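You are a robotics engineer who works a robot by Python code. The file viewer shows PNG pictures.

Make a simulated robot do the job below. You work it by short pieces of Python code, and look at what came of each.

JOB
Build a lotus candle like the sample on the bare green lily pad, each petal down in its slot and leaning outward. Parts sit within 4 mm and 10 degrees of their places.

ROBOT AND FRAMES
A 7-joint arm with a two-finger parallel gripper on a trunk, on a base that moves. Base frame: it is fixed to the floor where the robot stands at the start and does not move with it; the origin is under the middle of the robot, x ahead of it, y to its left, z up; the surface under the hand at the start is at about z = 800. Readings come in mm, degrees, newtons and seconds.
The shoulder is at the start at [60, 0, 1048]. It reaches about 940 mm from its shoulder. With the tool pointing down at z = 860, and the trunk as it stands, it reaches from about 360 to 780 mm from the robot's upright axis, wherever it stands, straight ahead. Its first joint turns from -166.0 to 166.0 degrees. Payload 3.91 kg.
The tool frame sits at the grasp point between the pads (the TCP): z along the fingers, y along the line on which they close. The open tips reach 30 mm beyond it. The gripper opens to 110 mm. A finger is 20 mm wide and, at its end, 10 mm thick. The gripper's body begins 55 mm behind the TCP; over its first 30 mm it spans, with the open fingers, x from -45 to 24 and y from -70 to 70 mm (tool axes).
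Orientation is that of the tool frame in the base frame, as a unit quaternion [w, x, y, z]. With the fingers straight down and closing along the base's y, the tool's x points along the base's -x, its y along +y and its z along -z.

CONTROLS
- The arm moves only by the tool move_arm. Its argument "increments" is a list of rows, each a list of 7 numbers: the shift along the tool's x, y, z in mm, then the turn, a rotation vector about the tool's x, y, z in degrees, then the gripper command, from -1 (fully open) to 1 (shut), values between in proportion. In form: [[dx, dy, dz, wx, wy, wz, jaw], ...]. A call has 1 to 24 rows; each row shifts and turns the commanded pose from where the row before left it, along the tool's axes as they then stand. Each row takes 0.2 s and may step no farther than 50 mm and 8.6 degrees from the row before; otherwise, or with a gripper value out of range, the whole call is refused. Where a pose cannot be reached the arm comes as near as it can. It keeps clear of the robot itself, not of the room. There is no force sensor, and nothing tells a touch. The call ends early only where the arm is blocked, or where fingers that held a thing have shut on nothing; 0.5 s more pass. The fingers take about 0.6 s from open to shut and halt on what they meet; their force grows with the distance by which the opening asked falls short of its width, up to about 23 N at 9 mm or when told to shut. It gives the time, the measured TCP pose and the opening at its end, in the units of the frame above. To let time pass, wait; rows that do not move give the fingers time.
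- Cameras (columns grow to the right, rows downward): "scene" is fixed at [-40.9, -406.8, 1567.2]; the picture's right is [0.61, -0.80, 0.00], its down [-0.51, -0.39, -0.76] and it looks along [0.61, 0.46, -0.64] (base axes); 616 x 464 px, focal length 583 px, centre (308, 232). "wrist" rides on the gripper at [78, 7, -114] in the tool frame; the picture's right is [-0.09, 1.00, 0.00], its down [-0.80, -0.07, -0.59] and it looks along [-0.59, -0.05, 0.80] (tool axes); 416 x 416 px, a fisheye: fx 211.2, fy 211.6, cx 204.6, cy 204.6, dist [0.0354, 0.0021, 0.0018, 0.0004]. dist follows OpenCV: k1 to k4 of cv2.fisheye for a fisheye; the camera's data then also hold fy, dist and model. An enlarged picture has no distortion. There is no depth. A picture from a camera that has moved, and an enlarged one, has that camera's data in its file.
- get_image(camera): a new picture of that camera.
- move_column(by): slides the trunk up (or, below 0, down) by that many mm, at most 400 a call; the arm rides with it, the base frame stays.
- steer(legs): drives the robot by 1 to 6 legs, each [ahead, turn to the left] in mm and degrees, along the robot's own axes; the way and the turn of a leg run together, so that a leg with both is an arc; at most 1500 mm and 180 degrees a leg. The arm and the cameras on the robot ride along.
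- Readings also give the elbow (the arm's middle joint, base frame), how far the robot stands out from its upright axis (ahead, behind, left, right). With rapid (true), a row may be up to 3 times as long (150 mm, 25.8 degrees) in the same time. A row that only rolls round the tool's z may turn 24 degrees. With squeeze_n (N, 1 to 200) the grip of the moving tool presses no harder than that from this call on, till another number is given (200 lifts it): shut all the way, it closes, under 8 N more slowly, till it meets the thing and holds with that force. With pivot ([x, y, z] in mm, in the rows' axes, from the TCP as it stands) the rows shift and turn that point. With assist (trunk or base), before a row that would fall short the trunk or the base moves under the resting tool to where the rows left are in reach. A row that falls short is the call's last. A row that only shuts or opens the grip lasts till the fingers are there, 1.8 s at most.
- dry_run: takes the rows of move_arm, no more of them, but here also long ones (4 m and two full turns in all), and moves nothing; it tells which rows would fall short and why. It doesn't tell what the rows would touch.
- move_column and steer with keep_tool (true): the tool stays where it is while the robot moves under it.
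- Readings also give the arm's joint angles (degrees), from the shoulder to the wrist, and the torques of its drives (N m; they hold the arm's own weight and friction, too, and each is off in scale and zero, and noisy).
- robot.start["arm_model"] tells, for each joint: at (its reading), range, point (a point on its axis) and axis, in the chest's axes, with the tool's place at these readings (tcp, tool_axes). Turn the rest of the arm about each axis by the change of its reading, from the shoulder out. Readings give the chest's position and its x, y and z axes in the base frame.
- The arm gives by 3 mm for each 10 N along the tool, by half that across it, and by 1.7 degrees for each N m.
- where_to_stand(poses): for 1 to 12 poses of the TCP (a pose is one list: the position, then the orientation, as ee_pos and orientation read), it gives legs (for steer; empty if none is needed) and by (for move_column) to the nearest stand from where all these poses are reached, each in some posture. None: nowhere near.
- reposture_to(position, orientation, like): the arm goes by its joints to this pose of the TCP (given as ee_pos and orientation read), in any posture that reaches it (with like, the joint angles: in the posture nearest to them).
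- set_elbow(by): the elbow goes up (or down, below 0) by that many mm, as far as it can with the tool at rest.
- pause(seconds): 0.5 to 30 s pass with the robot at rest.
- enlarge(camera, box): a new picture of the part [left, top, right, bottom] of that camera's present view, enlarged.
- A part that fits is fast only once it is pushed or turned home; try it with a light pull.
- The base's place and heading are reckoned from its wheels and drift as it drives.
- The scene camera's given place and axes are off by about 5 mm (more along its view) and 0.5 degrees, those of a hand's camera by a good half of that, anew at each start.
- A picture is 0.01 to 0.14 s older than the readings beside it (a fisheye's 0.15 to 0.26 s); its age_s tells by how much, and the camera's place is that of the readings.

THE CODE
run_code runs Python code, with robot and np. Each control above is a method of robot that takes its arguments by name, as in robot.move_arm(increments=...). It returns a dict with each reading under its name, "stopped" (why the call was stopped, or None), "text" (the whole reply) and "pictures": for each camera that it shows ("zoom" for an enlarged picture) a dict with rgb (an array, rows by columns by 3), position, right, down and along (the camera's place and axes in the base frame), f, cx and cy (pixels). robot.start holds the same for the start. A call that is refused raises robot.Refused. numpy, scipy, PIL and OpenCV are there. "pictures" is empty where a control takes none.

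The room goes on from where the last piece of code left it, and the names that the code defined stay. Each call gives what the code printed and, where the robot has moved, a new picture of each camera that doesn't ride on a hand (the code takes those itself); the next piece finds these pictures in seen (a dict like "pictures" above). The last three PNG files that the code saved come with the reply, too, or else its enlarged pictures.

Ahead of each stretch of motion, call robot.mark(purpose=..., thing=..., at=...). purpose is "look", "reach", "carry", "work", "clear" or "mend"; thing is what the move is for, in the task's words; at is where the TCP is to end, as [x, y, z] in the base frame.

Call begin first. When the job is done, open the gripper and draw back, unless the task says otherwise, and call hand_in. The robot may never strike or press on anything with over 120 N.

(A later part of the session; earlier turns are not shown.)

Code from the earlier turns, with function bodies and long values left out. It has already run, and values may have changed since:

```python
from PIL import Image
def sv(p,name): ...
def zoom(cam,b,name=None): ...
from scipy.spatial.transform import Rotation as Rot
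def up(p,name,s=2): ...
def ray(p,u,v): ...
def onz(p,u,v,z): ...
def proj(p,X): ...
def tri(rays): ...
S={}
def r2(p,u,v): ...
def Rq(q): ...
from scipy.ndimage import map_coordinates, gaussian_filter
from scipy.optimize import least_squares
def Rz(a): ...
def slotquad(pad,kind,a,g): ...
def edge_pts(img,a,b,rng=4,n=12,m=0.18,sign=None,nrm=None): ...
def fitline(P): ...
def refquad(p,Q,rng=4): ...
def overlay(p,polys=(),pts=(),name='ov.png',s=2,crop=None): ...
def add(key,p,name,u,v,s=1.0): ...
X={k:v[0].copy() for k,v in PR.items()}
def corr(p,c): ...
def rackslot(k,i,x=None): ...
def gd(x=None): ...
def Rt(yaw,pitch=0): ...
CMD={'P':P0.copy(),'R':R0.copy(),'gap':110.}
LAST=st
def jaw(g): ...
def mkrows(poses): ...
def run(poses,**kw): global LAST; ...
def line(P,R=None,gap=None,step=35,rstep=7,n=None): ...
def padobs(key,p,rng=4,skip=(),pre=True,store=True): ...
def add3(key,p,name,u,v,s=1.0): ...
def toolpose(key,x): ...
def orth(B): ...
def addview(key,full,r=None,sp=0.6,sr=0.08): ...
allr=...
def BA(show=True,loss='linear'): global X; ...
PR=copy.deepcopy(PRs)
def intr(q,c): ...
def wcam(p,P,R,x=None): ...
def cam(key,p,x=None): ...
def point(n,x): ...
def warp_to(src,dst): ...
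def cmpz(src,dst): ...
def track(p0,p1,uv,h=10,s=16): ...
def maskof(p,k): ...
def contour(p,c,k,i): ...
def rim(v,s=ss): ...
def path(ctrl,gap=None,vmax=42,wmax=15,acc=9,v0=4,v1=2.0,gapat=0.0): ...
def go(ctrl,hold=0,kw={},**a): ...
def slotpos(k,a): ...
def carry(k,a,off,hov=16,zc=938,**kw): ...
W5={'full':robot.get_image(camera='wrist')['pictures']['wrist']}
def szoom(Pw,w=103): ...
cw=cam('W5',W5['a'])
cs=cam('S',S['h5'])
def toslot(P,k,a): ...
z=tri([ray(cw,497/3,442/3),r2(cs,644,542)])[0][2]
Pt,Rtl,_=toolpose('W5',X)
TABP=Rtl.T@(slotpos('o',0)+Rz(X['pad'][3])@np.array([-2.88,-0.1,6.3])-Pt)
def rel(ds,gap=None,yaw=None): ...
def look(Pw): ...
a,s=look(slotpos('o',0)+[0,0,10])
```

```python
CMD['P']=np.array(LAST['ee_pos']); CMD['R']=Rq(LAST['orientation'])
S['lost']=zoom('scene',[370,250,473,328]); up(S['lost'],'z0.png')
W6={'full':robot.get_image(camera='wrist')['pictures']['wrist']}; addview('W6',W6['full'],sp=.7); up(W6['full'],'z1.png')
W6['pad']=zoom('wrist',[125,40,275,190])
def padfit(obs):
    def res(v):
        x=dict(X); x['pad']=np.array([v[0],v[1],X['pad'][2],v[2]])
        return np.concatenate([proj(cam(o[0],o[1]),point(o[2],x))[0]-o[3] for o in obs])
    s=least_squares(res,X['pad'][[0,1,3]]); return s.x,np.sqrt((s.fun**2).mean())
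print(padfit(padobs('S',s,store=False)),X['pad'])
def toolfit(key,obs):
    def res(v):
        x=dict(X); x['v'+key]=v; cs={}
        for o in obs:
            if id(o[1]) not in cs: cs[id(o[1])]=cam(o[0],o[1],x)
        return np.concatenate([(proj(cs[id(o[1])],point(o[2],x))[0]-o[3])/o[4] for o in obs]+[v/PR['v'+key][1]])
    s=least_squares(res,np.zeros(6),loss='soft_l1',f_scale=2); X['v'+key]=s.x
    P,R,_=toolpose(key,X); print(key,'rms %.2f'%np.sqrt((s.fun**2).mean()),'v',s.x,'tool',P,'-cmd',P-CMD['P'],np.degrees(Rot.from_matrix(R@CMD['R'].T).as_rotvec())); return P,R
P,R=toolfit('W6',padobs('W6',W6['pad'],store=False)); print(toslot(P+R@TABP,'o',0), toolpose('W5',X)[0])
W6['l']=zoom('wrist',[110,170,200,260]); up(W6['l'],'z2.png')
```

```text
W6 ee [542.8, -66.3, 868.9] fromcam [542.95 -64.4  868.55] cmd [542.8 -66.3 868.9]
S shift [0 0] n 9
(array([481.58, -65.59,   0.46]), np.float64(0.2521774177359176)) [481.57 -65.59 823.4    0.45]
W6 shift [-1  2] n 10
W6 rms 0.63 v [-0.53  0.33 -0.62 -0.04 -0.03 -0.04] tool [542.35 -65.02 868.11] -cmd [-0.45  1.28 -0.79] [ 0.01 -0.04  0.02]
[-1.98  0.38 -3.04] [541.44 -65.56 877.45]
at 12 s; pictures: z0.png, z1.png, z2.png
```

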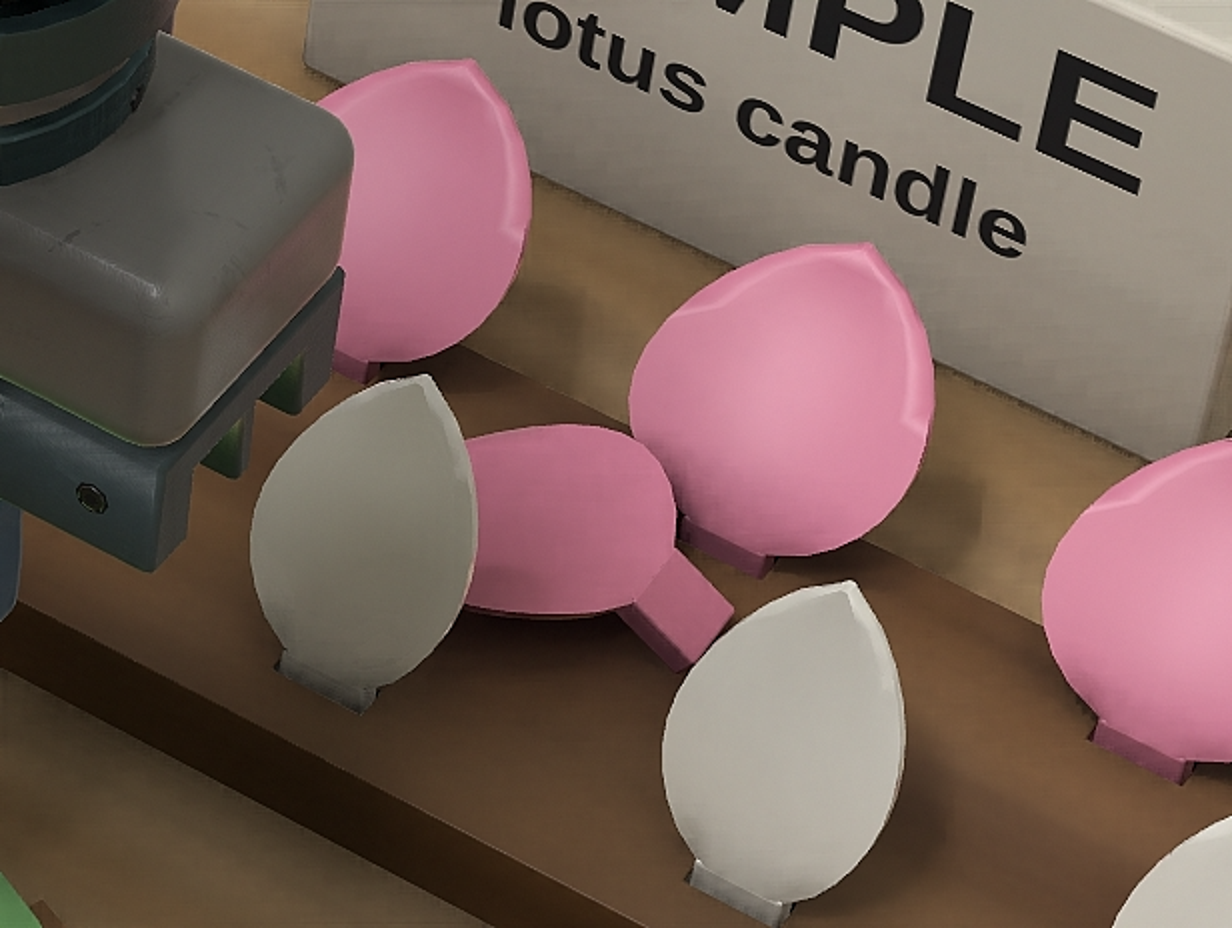

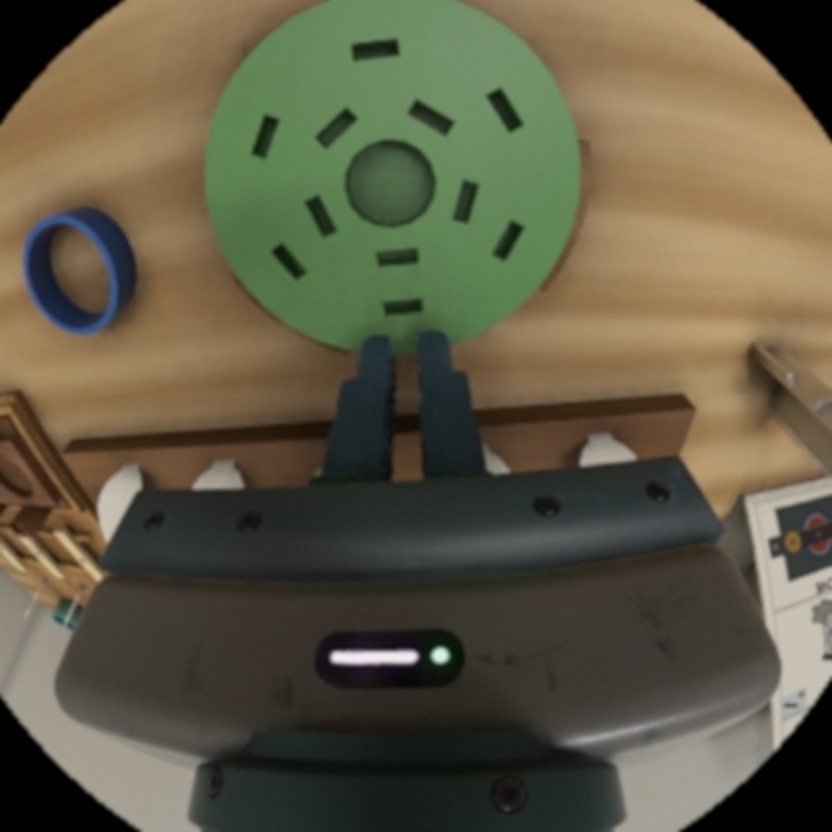

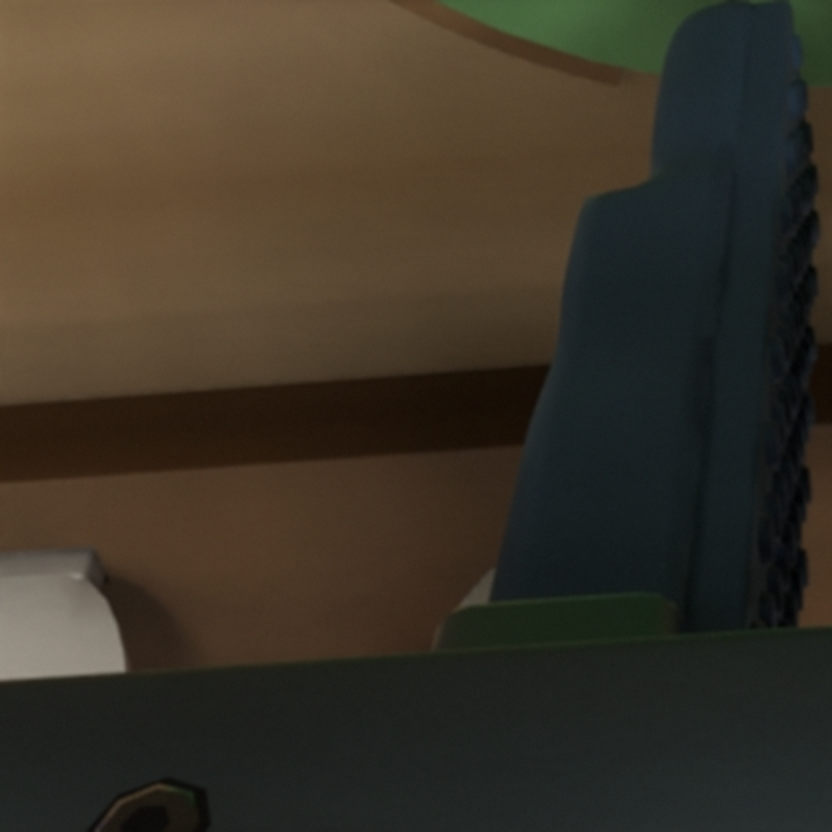

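```python
CMD['P']=P.copy(); CMD['R']=Rt(CMD['yaw'])
RY=X['rack'][3]
def reach(k,i,off,gap,zc=925,pitch=0,up0=None,gapat=0.0):
    g=rackslot(k,i)+Rz(RY)@np.array(off,float); P=CMD['P']; y0=CMD['yaw']; p0=CMD['pitch']
    robot.mark(purpose='reach',thing=('pink' if k=='p' else 'white')+' petal',at=g.tolist())
    c=[[*(P+[0,0,up0]),y0,p0]] if up0 else []
    return go(c+[[P[0],P[1],zc,y0,p0],[(P[0]+g[0])/2,(P[1]+g[1])/2,zc+3,(y0+RY)/2,(p0+pitch)/2],[g[0],g[1],zc,RY,pitch],[*(g+[0,0,25]),RY,pitch],[*g,RY,pitch]],gap=gap,hold=2,gapat=gapat)
r=reach('p',4,[13,0,38],54)
NV=[7]
def snap():
    key='W%d'%NV[0]; NV[0]+=1
    W={'key':key,'full':robot.get_image(camera='wrist')['pictures']['wrist']}; addview(key,W['full'],sp=.7)
    W['a']=zoom('wrist',[150,115,260,225]); WS[key]=W; return W
WS={}
W=snap(); up(W['full'],'z1.png')
overlay(W['a'],pts=proj(wcam(W['a'],CMD['P'],CMD['R']),[point(n,X) for n in allr]),name='z0.png',s=3)
W['lost']=zoom('wrist',[250,85,360,195]); up(W['lost'],'z2.png')
```

```text
14 rows {}
pos [684.4, -206.5, 853.6] err [-1.79 -0.6   0.42] rot err [-0.12  0.11 -0.02] gap 53.6 j [17.3, 58.5, -2.0, 64.1, 2.0, 57.7, -19.9] chest [-0.1, -0.7, 1048.8]
W7 ee [684.4, -206.5, 853.6] fromcam [ 685.37 -206.16  851.9 ] cmd [ 686.19 -205.9   853.18]
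at 16 s; pictures: scene, z1.png, z0.png, z2.png
```

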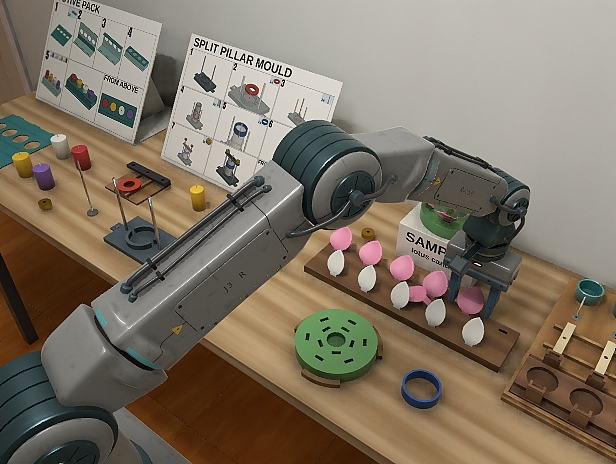

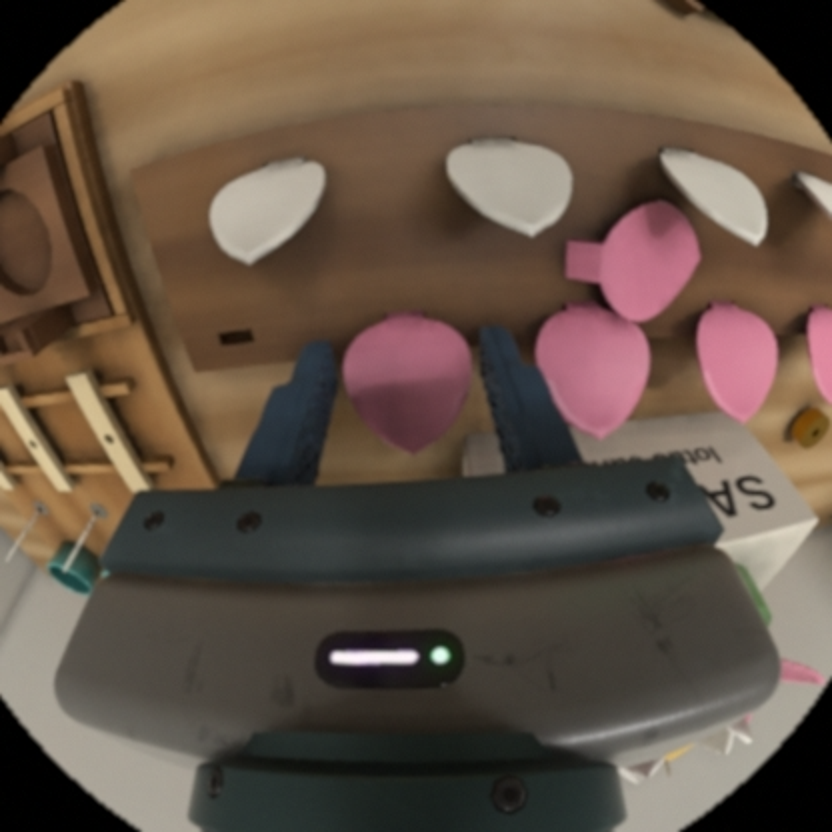

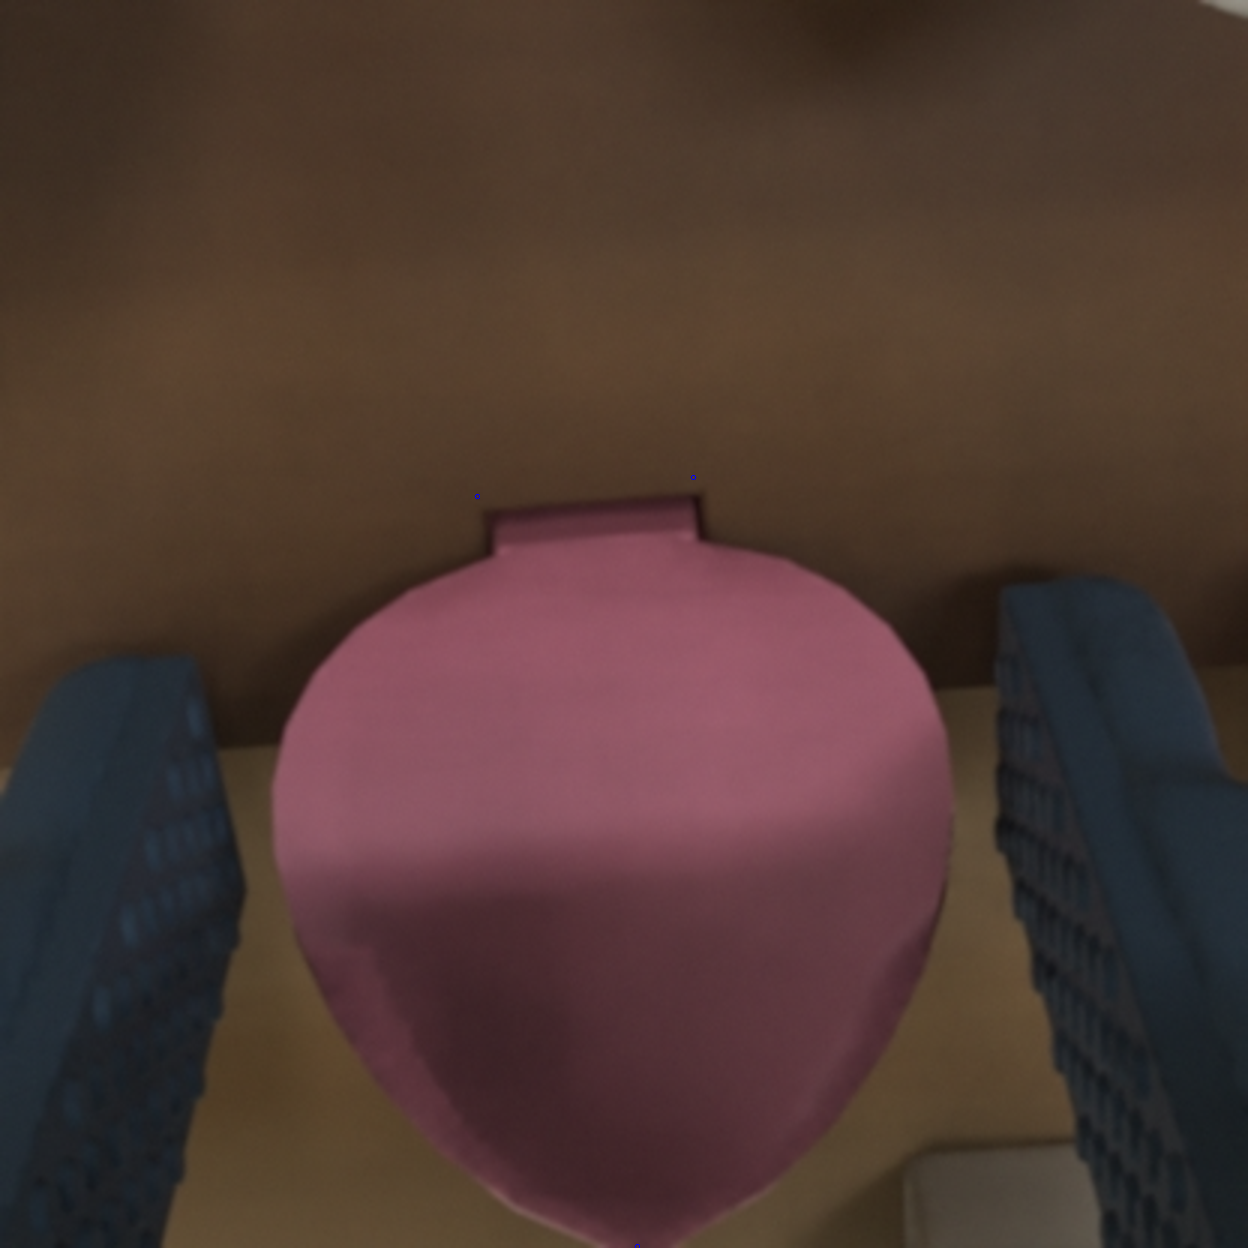

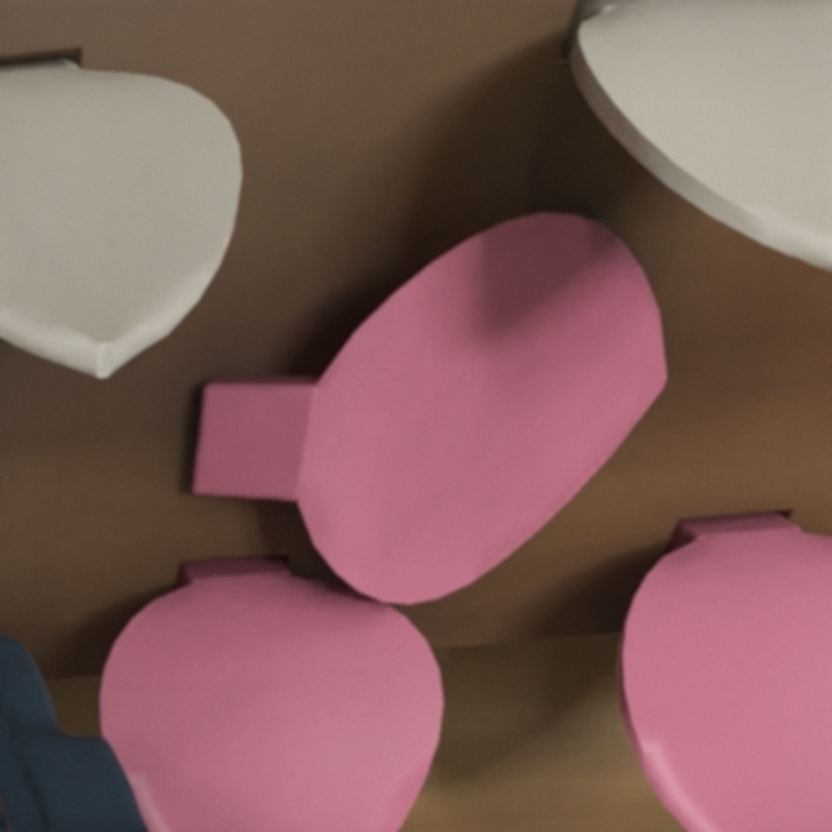

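```python
r=run(rel([[0,0,0]],gap=0),squeeze_n=3); print(r['clock'])
Wg=snap()
r=carry('o',0,[13,0,38],hov=14); print(r['clock'])
W=snap(); W['pad']=zoom('wrist',[125,40,275,190])
P,R=toolfit(W['key'],padobs(W['key'],W['pad'],skip=[('o',0)],store=False))
s=szoom(slotpos('o',0)+[0,0,15]); W['s']=s
up(Wg['a'],'z0.png',2); up(W['a'],'z1.png',2); up(s,'z2.png')
```

```text
pos [684.4, -206.7, 853.3] err [-1.79 -0.8   0.12] rot err [ 0.    0.   -0.02] gap 44.3 j [17.3, 58.5, -2.0, 64.2, 2.0, 57.5, -20.0] chest [-0.1, -0.7, 1048.8]
16.7
W8 ee [684.4, -206.7, 853.3] fromcam [ 685.35 -206.21  851.52] cmd [ 686.19 -205.9   853.18]
15 rows {}
pos [541.4, -66.5, 875.8] err [-0.17 -1.39  0.4 ] rot err [0.   0.   0.01] gap 44.4 j [6.8, 34.6, -1.4, 108.8, 1.4, 36.7, -9.7] chest [-0.2, -0.6, 1048.8]
19.8
W9 ee [541.4, -66.5, 875.8] fromcam [542.03 -66.88 875.11] cmd [541.57 -65.11 875.4 ]
W9 shift [-1  3] n 9
W9 rms 0.67 v [-1.04  0.41 -0.01 -0.02 -0.01 -0.02] tool [540.67 -66.28 875.44] -cmd [-0.9  -1.17  0.04] [-0.02  0.05  0.06]
at 20 s; pictures: scene, z0.png, z1.png, z2.png
```

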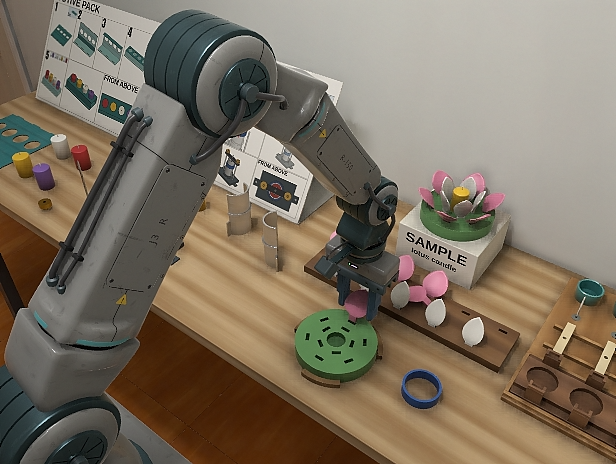

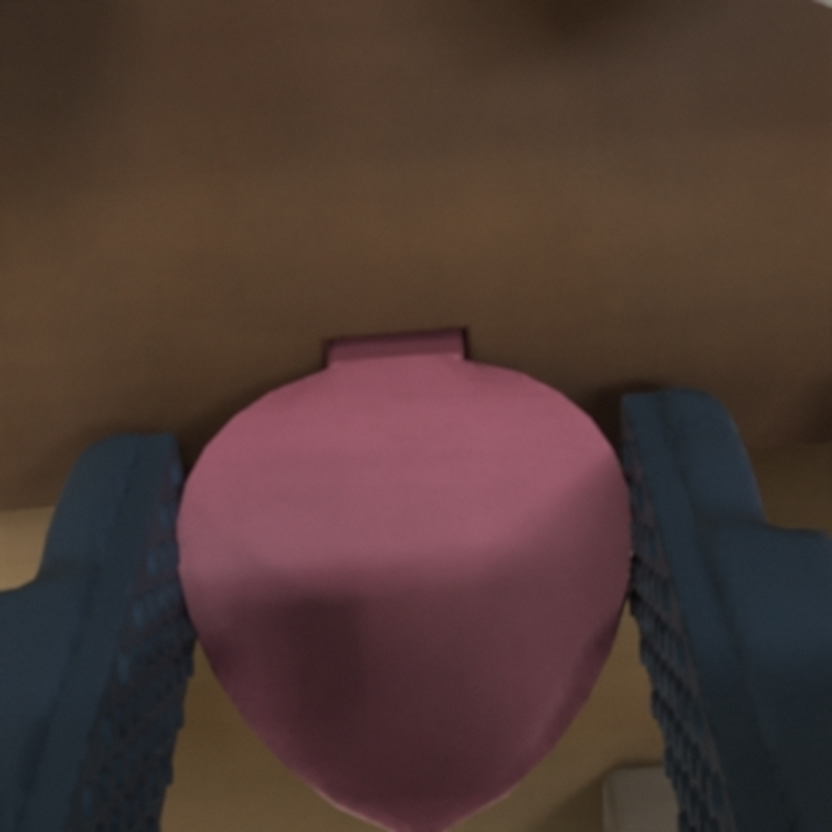

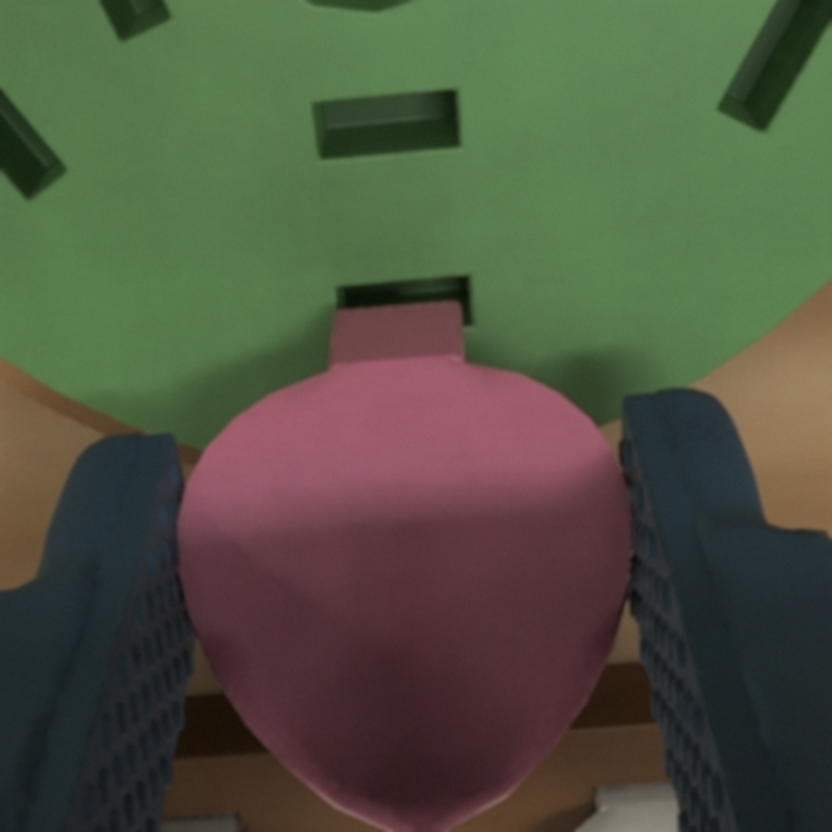

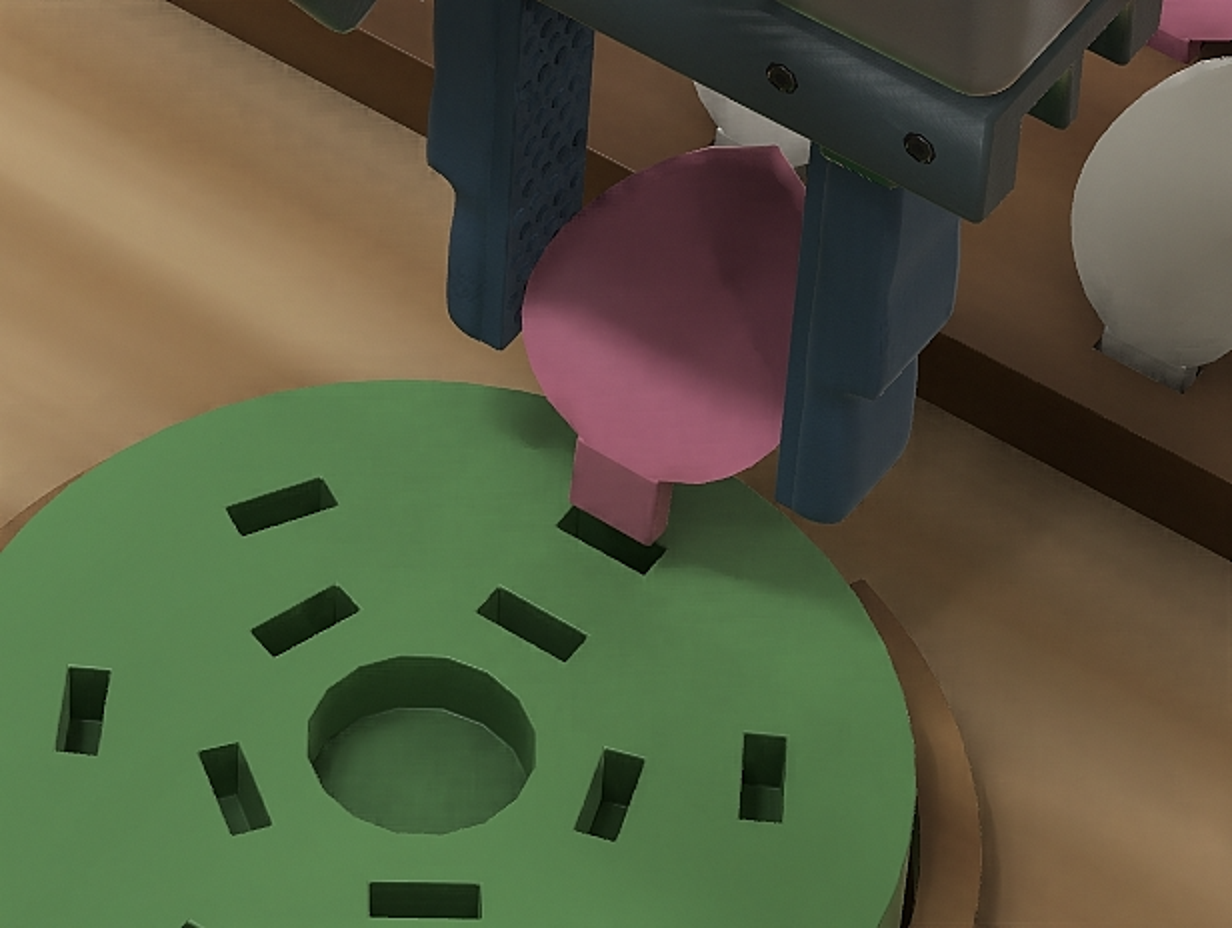

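```python
from scipy.spatial import ConvexHull
TD=np.array([5.,14.])
def boxpts(v,td=None,h=12):
    td=TD if td is None else td
    B=np.array([[sx*td[0]/2,sy*td[1]/2,z] for z in (0,h) for sx,sy in ((-1,-1),(1,-1),(1,1),(-1,1))])
    return v[:3]+B@Rot.from_rotvec(np.radians(v[3:6])).as_matrix().T
def feat(p,kind):
    a=p['rgb'].astype(float)
    return gaussian_filter((a[...,0]-0.7*a[...,1]) if kind=='o' else (a[...,0]+a[...,2])/2-0.62*a[...,1],0.6)
def tabfit(k,a,cams,v0,rot0=None,zs=1.5,free=False,name='z0.png',rngs=(9,4,2),tmax=0.75):
    O=slotpos(k,a); M=Rz(X['pad'][3]+a); v=np.r_[v0,TD].astype(float); v0=v.copy()
    sg=np.array([3,3,zs,1.5,1.5,1.5]+([1,1] if free else [.001,.001]))
    F=[feat(c,k) for c in cams]
    for rng in rngs:
        E=[]
        for ci,c in enumerate(cams):
            U=proj(c,O+boxpts(v,v[6:])@M.T); hv=ConvexHull(U).vertices
            for i,j in zip(hv,np.roll(hv,-1)):
                i,j=min(i,j),max(i,j)
                if i>=4: continue
                A,B=U[i],U[j]
                if j>=4: B=A+(B-A)*tmax
                d=(B-A)/np.linalg.norm(B-A); N=np.array([d[1],-d[0]]); N*=np.sign(N@(A-U.mean(0)))
                for q in edge_pts(F[ci],A,B,rng,n=max(3,int(np.linalg.norm(B-A)/3)),m=0.15 if np.linalg.norm(B-A)>20 else .3,sign=-1,nrm=N):
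                    if q[2]>3.5: E.append((ci,i,j,N,q[:2]))
        def res(v):
            Us=[proj(c,O+boxpts(v,v[6:])@M.T) for c in cams]; out=[]
            for ci,i,j,N,q in E:
                d=Us[ci][j]-Us[ci][i]; n=np.array([d[1],-d[0]])/np.linalg.norm(d); out.append((q-Us[ci][i])@n/0.5)
            return np.r_[out,(v-v0)/sg]
        s=least_squares(res,v,loss='cauchy' if rng<5 else 'soft_l1',f_scale=2,x_scale=sg); v=s.x
    ims=[]
    for ci,c in enumerate(cams):
        U=proj(c,O+boxpts(v,v[6:])@M.T); m=U.mean(0).astype(int)
        ims.append(overlay(c,[U[ConvexHull(U).vertices],proj(c,slotquad(X['pad'],k,a,gd()))],[e[4] for e in E if e[0]==ci],name=None,s=5,crop=(m[0]-60,m[1]-55,m[0]+60,m[1]+55)))
    im=Image.new('RGB',(600*len(ims),550))
    for i,q in enumerate(ims): im.paste(q,(600*i,0))
    im.save(name); print('tab in slot frame',v,'rms px %.2f'%(.5*np.sqrt((s.fun[:len(E)]**2).mean())),[sum(e[0]==i for e in E) for i in range(len(cams))])
    return v[:6]
tabfit('o',0,[cam('W5',W5['a']),cam('S',S['h5'])],[-.4,0,6.3,0,2.5,0],free=True,name='z1.png')
v=tabfit('o',0,[cam(W['key'],W['a']),cam('S',W['s'])],[0,-1,6,0,2.5,0],free=True)
```

```text
tab in slot frame [-0.98 -0.11  6.53 -0.32  7.52 -1.03  4.48 13.91] rms px 0.26 [35, 34]
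tab in slot frame [-0.37 -0.73  5.44  0.11  8.12 -0.82  4.52 13.88] rms px 0.26 [35, 34]
at 20 s; pictures: z1.png, z0.png
```

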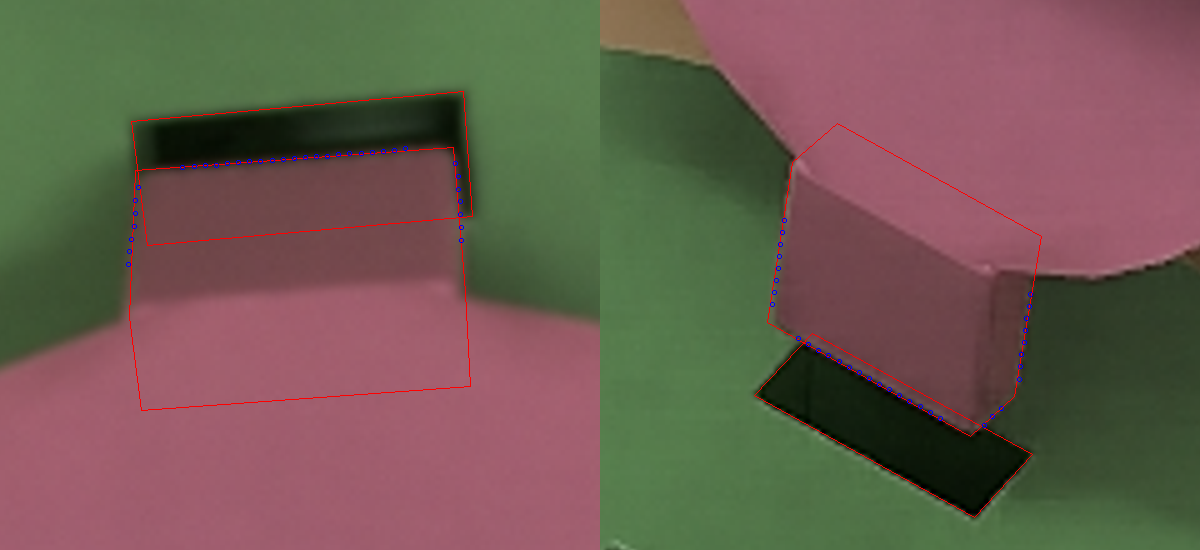

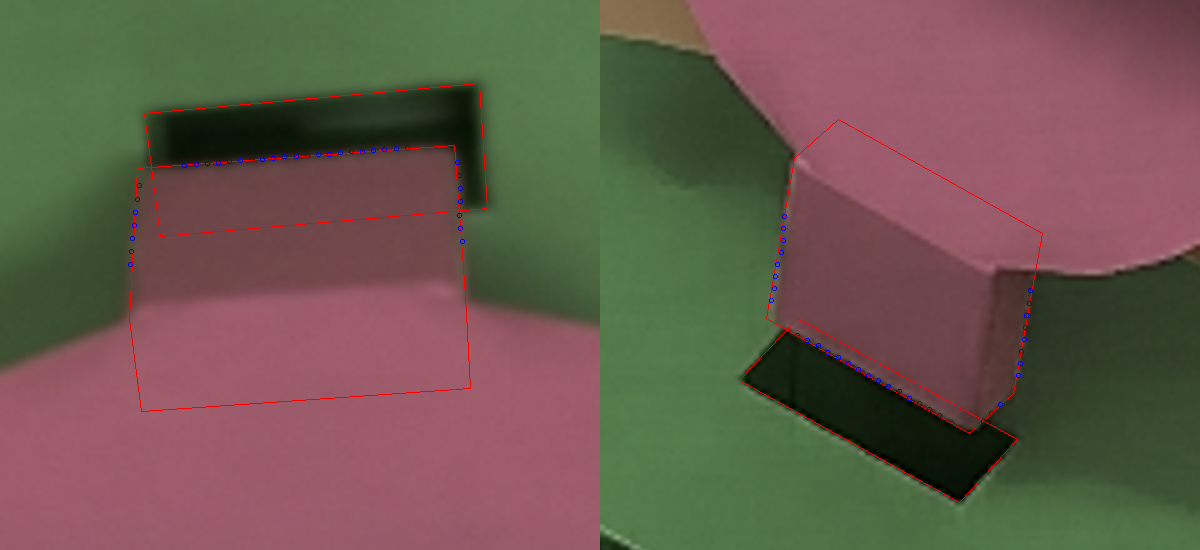

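```python
TD=np.array([4.6,13.9])
def adjust(k,a,v,Ptrue,tgt,dpitch=0,dyaw=0,n=3,hold=2):
    """move so that the tab bottom (now v in slot frame) gets to tgt, turning about it"""
    O=slotpos(k,a); M=Rz(X['pad'][3]+a); arm=Ptrue-(O+M@v[:3]); poses=[]
    for t in np.arange(1,n+1)/n:
        R=Rt(CMD['yaw']+dyaw*t,CMD['pitch']+dpitch*t); D=R@CMD['R'].T
        poses.append((CMD['P']+M@(np.array(tgt)-v[:3])*t+D@arm-arm,R,CMD['gap']))
    r=run(poses+poses[-1:]*hold); CMD['yaw']+=dyaw; CMD['pitch']+=dpitch; return r
DONE=[]
def measure(k,a,v0,zs=1.5,scene=True,box=[125,40,275,190],**kw):
    W=snap(); W['pad']=zoom('wrist',box)
    P,R=toolfit(W['key'],padobs(W['key'],W['pad'],skip=DONE+[(k,a%360)],store=False))
    W['s']=szoom(slotpos(k,a)+[0,0,15])
    v=tabfit(k,a,[cam(W['key'],W['a'])]+([cam('S',W['s'])] if scene else []),v0,zs=zs,**kw)
    print('tab in tool',R.T@(slotpos(k,a)+Rz(X['pad'][3]+a)@v[:3]-P))
    im=Image.new('RGB',(616+416,464)); im.paste(Image.fromarray(W['s']['rgb']),(0,0)); im.paste(Image.fromarray(W['a']['rgb']),(616,0)); im.save('z1.png')
    return W,P,R,v
print('tab in tool',R.T@(slotpos('o',0)+Rz(X['pad'][3])@v[:3]-P))
adjust('o',0,v,P,[-.2,-.2,1.8],dpitch=-6.5)
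W,P,R,v=measure('o',0,[0,0,1.8,0,0,0])
```

```text
tab in tool [12.41  0.46 46.61]
pos [536.8, -65.4, 872.6] err [ 0.42 -0.77 -0.27] rot err [0.08 0.19 0.13] gap 44.4 j [7.9, 32.2, -0.3, 114.6, 2.5, 27.0, -10.8] chest [-0.0, -0.6, 1048.8]
W10 ee [536.8, -65.4, 872.6] fromcam [537.43 -63.54 871.74] cmd [536.38 -64.63 872.87]
W10 shift [1 4] n 9
W10 rms 0.77 v [-1.5  -0.05  0.67 -0.04 -0.   -0.12] tool [535.62 -64.52 872.84] -cmd [-0.77  0.11 -0.03] [ 0.06  0.13 -0.  ]
tab in slot frame [-0.33  1.19  2.12  1.41  5.4   0.66  4.6  13.9 ] rms px 0.55 [39, 33]
tab in tool [12.58  0.5  46.2 ]
at 21 s; pictures: scene, z0.png, z1.png
```

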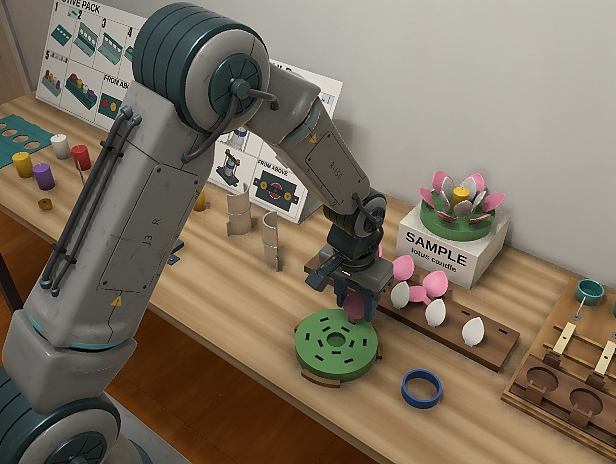

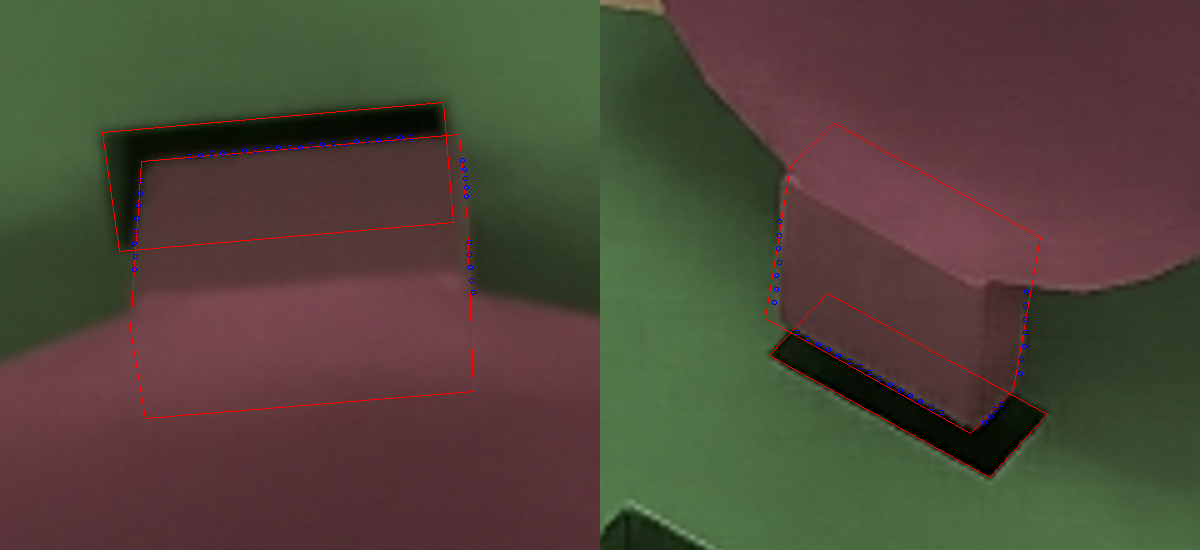

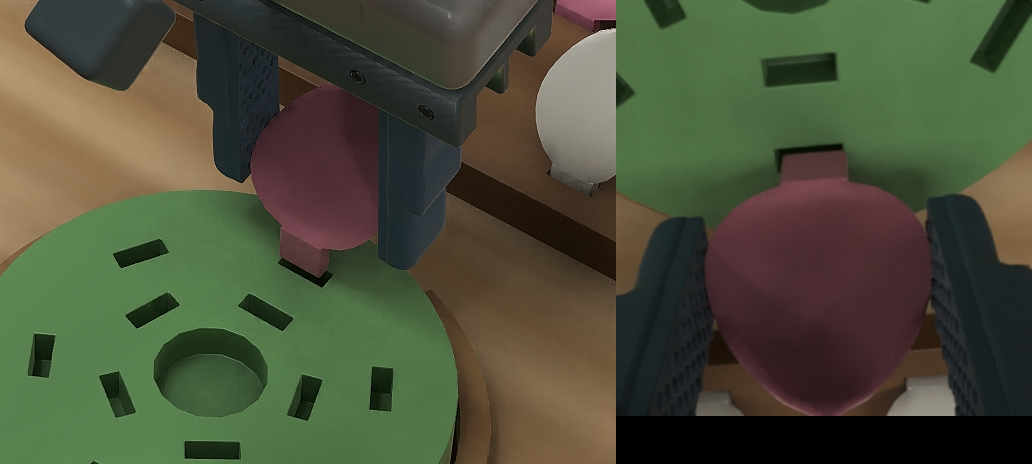

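```python
c=cam('S',W['s']); U=proj(c,slotpos('o',0)+boxpts(v)@Rz(X['pad'][3]).T); y=int(U[3][1]-10); x=int(U[3][0])
print(c['rgb'][y,x-6:x+9].T); y=int(U[1][1]-10); x=int(U[1][0]); print(c['rgb'][y,x-7:x+8].T)
LAST=robot.pause(seconds=0.5)
Wp=W
W,P,R,v=measure('o',0,[0,0,1.8,0,0,0])
```

```text
[[65 64 64 63 61 62 61 61 71 77 84 87 87 85 84]
 [91 89 88 87 85 86 83 80 75 62 56 56 57 55 55]
 [57 56 55 55 53 54 52 52 55 54 56 58 58 56 56]]
[[87 80 78 80 80 78 78 76 74 80 42 40 39 39 40]
 [56 49 48 52 53 51 50 48 50 67 42 49 50 49 50]
 [56 49 47 49 49 48 48 46 46 58 28 32 33 32 33]]
W11 ee [536.7, -65.6, 872.7] fromcam [537.41 -63.75 871.83] cmd [536.38 -64.63 872.87]
W11 shift [0 3] n 9
W11 rms 0.75 v [-1.18 -0.04  0.86 -0.05 -0.01 -0.11] tool [535.88 -64.72 873.12] -cmd [-0.51 -0.09  0.25] [ 0.04  0.13 -0.  ]
tab in slot frame [ 0.27  1.01  1.9   1.13 -0.14  0.2   4.6  13.9 ] rms px 0.22 [39, 33]
tab in tool [12.29  0.53 46.74]
at 21 s; pictures: scene, z0.png, z1.png
```

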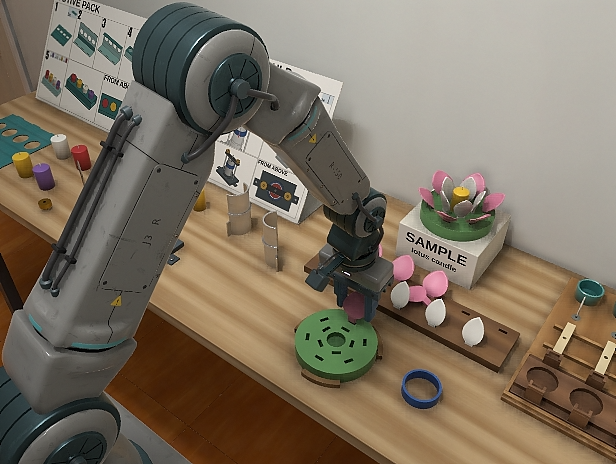

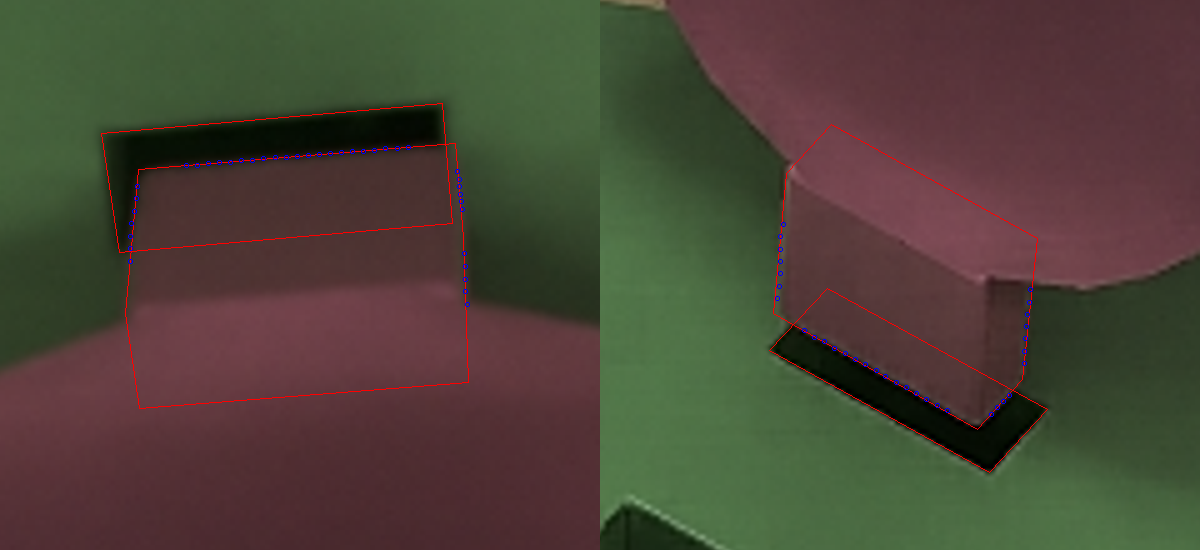

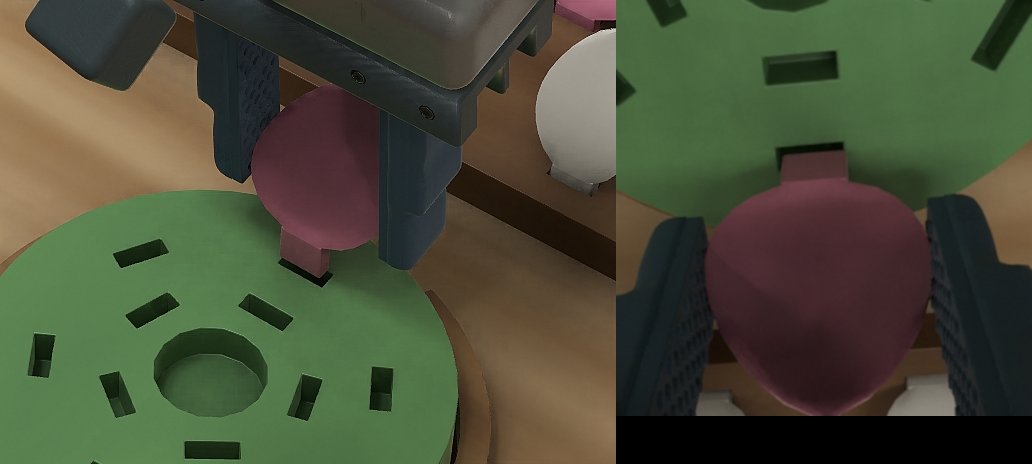

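```python
def feat(p,kind):
    a=p['rgb'].astype(float)
    return gaussian_filter((a[...,0]-0.74*a[...,1]) if kind=='o' else (a[...,0]+a[...,2])/2-0.66*a[...,1],0.6)
_tabfit=tabfit
def tabfit(k,a,cams,v0,zs=1.5,rs=1.5,free=False,name='z0.png',rngs=(9,5,3,2,2),tmax=0.75):
    O=slotpos(k,a); M=Rz(X['pad'][3]+a); v=np.r_[v0,TD].astype(float); v0=v.copy()
    F=[feat(c,k) for c in cams]
    for rng in rngs:
        sg=np.array([3,3,zs]+[rs if rng<4 else .05]*3+([1,1] if free and rng<4 else [.001,.001]))
        E=[]
        for ci,c in enumerate(cams):
            U=proj(c,O+boxpts(v,v[6:])@M.T); hv=ConvexHull(U).vertices
            for i,j in zip(hv,np.roll(hv,-1)):
                i,j=min(i,j),max(i,j)
                if i>=4: continue
                A,B=U[i],U[j]
                if j>=4: B=A+(B-A)*tmax
                d=(B-A)/np.linalg.norm(B-A); N=np.array([d[1],-d[0]]); N*=np.sign(N@(A-U.mean(0)))
                for q in edge_pts(F[ci],A,B,rng,n=max(3,int(np.linalg.norm(B-A)/3)),m=0.15 if np.linalg.norm(B-A)>20 else .3,sign=-1,nrm=N):
                    if q[2]>3.5: E.append((ci,i,j,N,q[:2]))
        def res(u):
            v=v0+u*sg
            Us=[proj(c,O+boxpts(v,v[6:])@M.T) for c in cams]; out=[]
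            for ci,i,j,N,q in E:
                d=Us[ci][j]-Us[ci][i]; n=np.array([d[1],-d[0]])/np.linalg.norm(d); out.append((q-Us[ci][i])@n/0.5)
            out=np.array(out); out=out/(1+(out/2)**2)**(.25 if rng>4 else .4)
            return np.r_[out,u]
        s=least_squares(res,(v-v0)/sg); v=v0+s.x*sg
    ims=[]
    for ci,c in enumerate(cams):
        U=proj(c,O+boxpts(v,v[6:])@M.T); m=U.mean(0).astype(int)
        ims.append(overlay(c,[U[ConvexHull(U).vertices],proj(c,slotquad(X['pad'],k,a,gd()))],[e[4] for e in E if e[0]==ci],name=None,s=4,crop=(m[0]-55,m[1]-50,m[0]+55,m[1]+50)))
    im=Image.new('RGB',(440*len(ims),400))
    for i,q in enumerate(ims): im.paste(q,(440*i,0))
    im.save(name); print('tab in slot frame',v,'rms px %.2f'%(.5*np.sqrt((s.fun[:len(E)]**2).mean())),[sum(e[0]==i for e in E) for i in range(len(cams))])
    return v[:6]
adjust('o',0,v,P,[0,0.1,1.0],n=1,hold=3)
W,P,R,v=measure('o',0,[0,0,1.0,0,0,0])
```

```text
pos [535.9, -66.9, 871.6] err [-0.22 -1.36 -0.37] rot err [0.08 0.19 0.13] gap 44.4 j [8.1, 32.4, -0.3, 114.5, 2.5, 26.9, -11.0] chest [-0.1, -0.7, 1048.8]
W12 ee [535.9, -66.9, 871.6] fromcam [537.11 -65.61 871.05] cmd [536.12 -65.54 871.97]
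W12 shift [-1  2] n 9
W12 rms 0.70 v [-0.74  0.25  0.6  -0.03 -0.02 -0.13] tool [535.77 -66.01 871.92] -cmd [-0.35 -0.47 -0.04] [0.   0.18 0.01]
tab in slot frame [ 0.17 -0.27  0.63  1.42  0.46  0.25  4.6  13.9 ] rms px 0.27 [39, 33]
tab in tool [12.25  0.58 46.83]
at 22 s; pictures: scene, z0.png, z1.png
```

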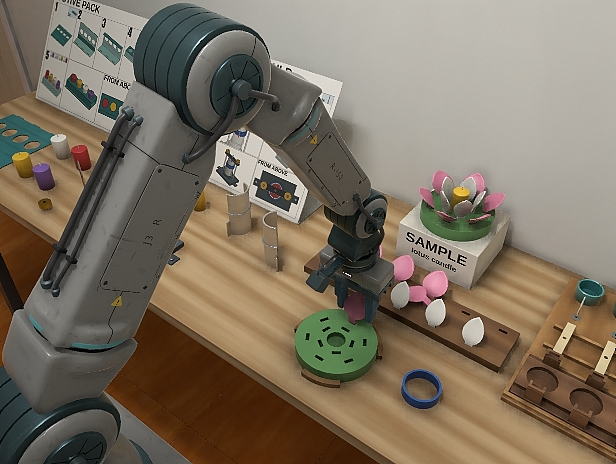

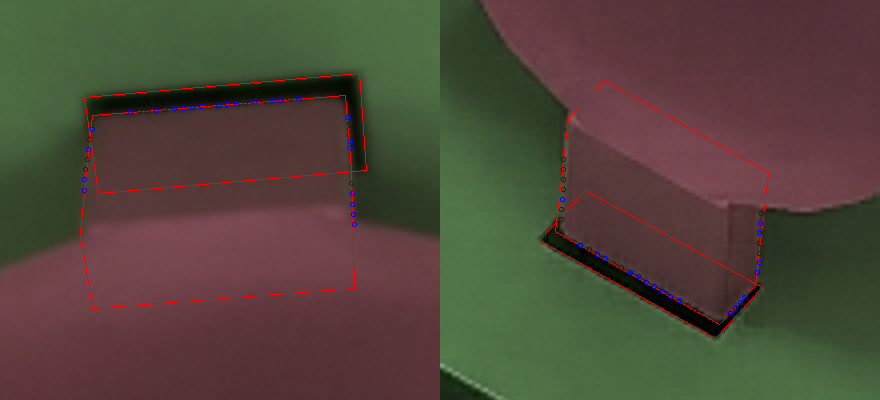

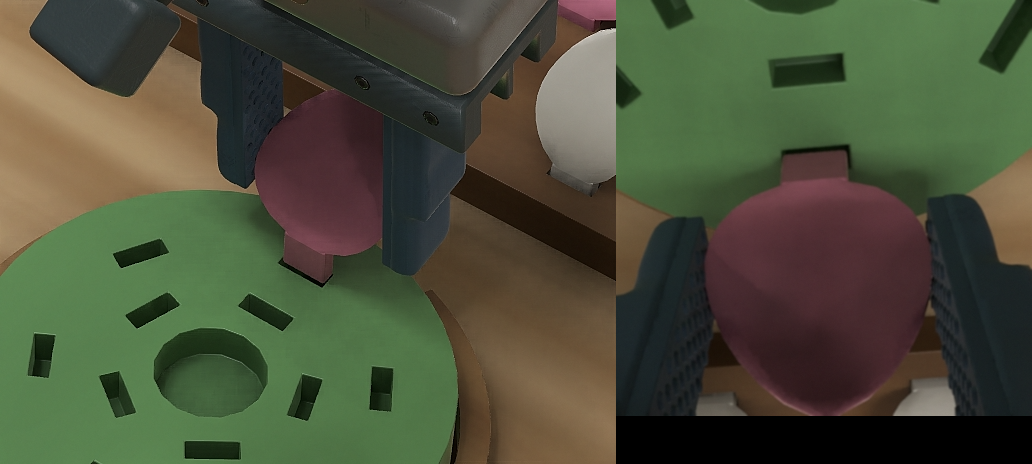

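```python
r=run(rel([[-.15,.1,-1],[-.2,.1,-2],[-.2,.1,-3],[-.2,.1,-3]]))
a,s=look(slotpos('o',0)+[0,0,15])
```

```text
pos [536.0, -66.7, 869.6] err [ 0.08 -1.26  0.63] rot err [0.08 0.19 0.13] gap 44.4 j [8.1, 32.7, -0.3, 114.6, 2.5, 26.5, -11.0] chest [-0.1, -0.7, 1048.8]
at 23 s; pictures: scene, z0.png
```

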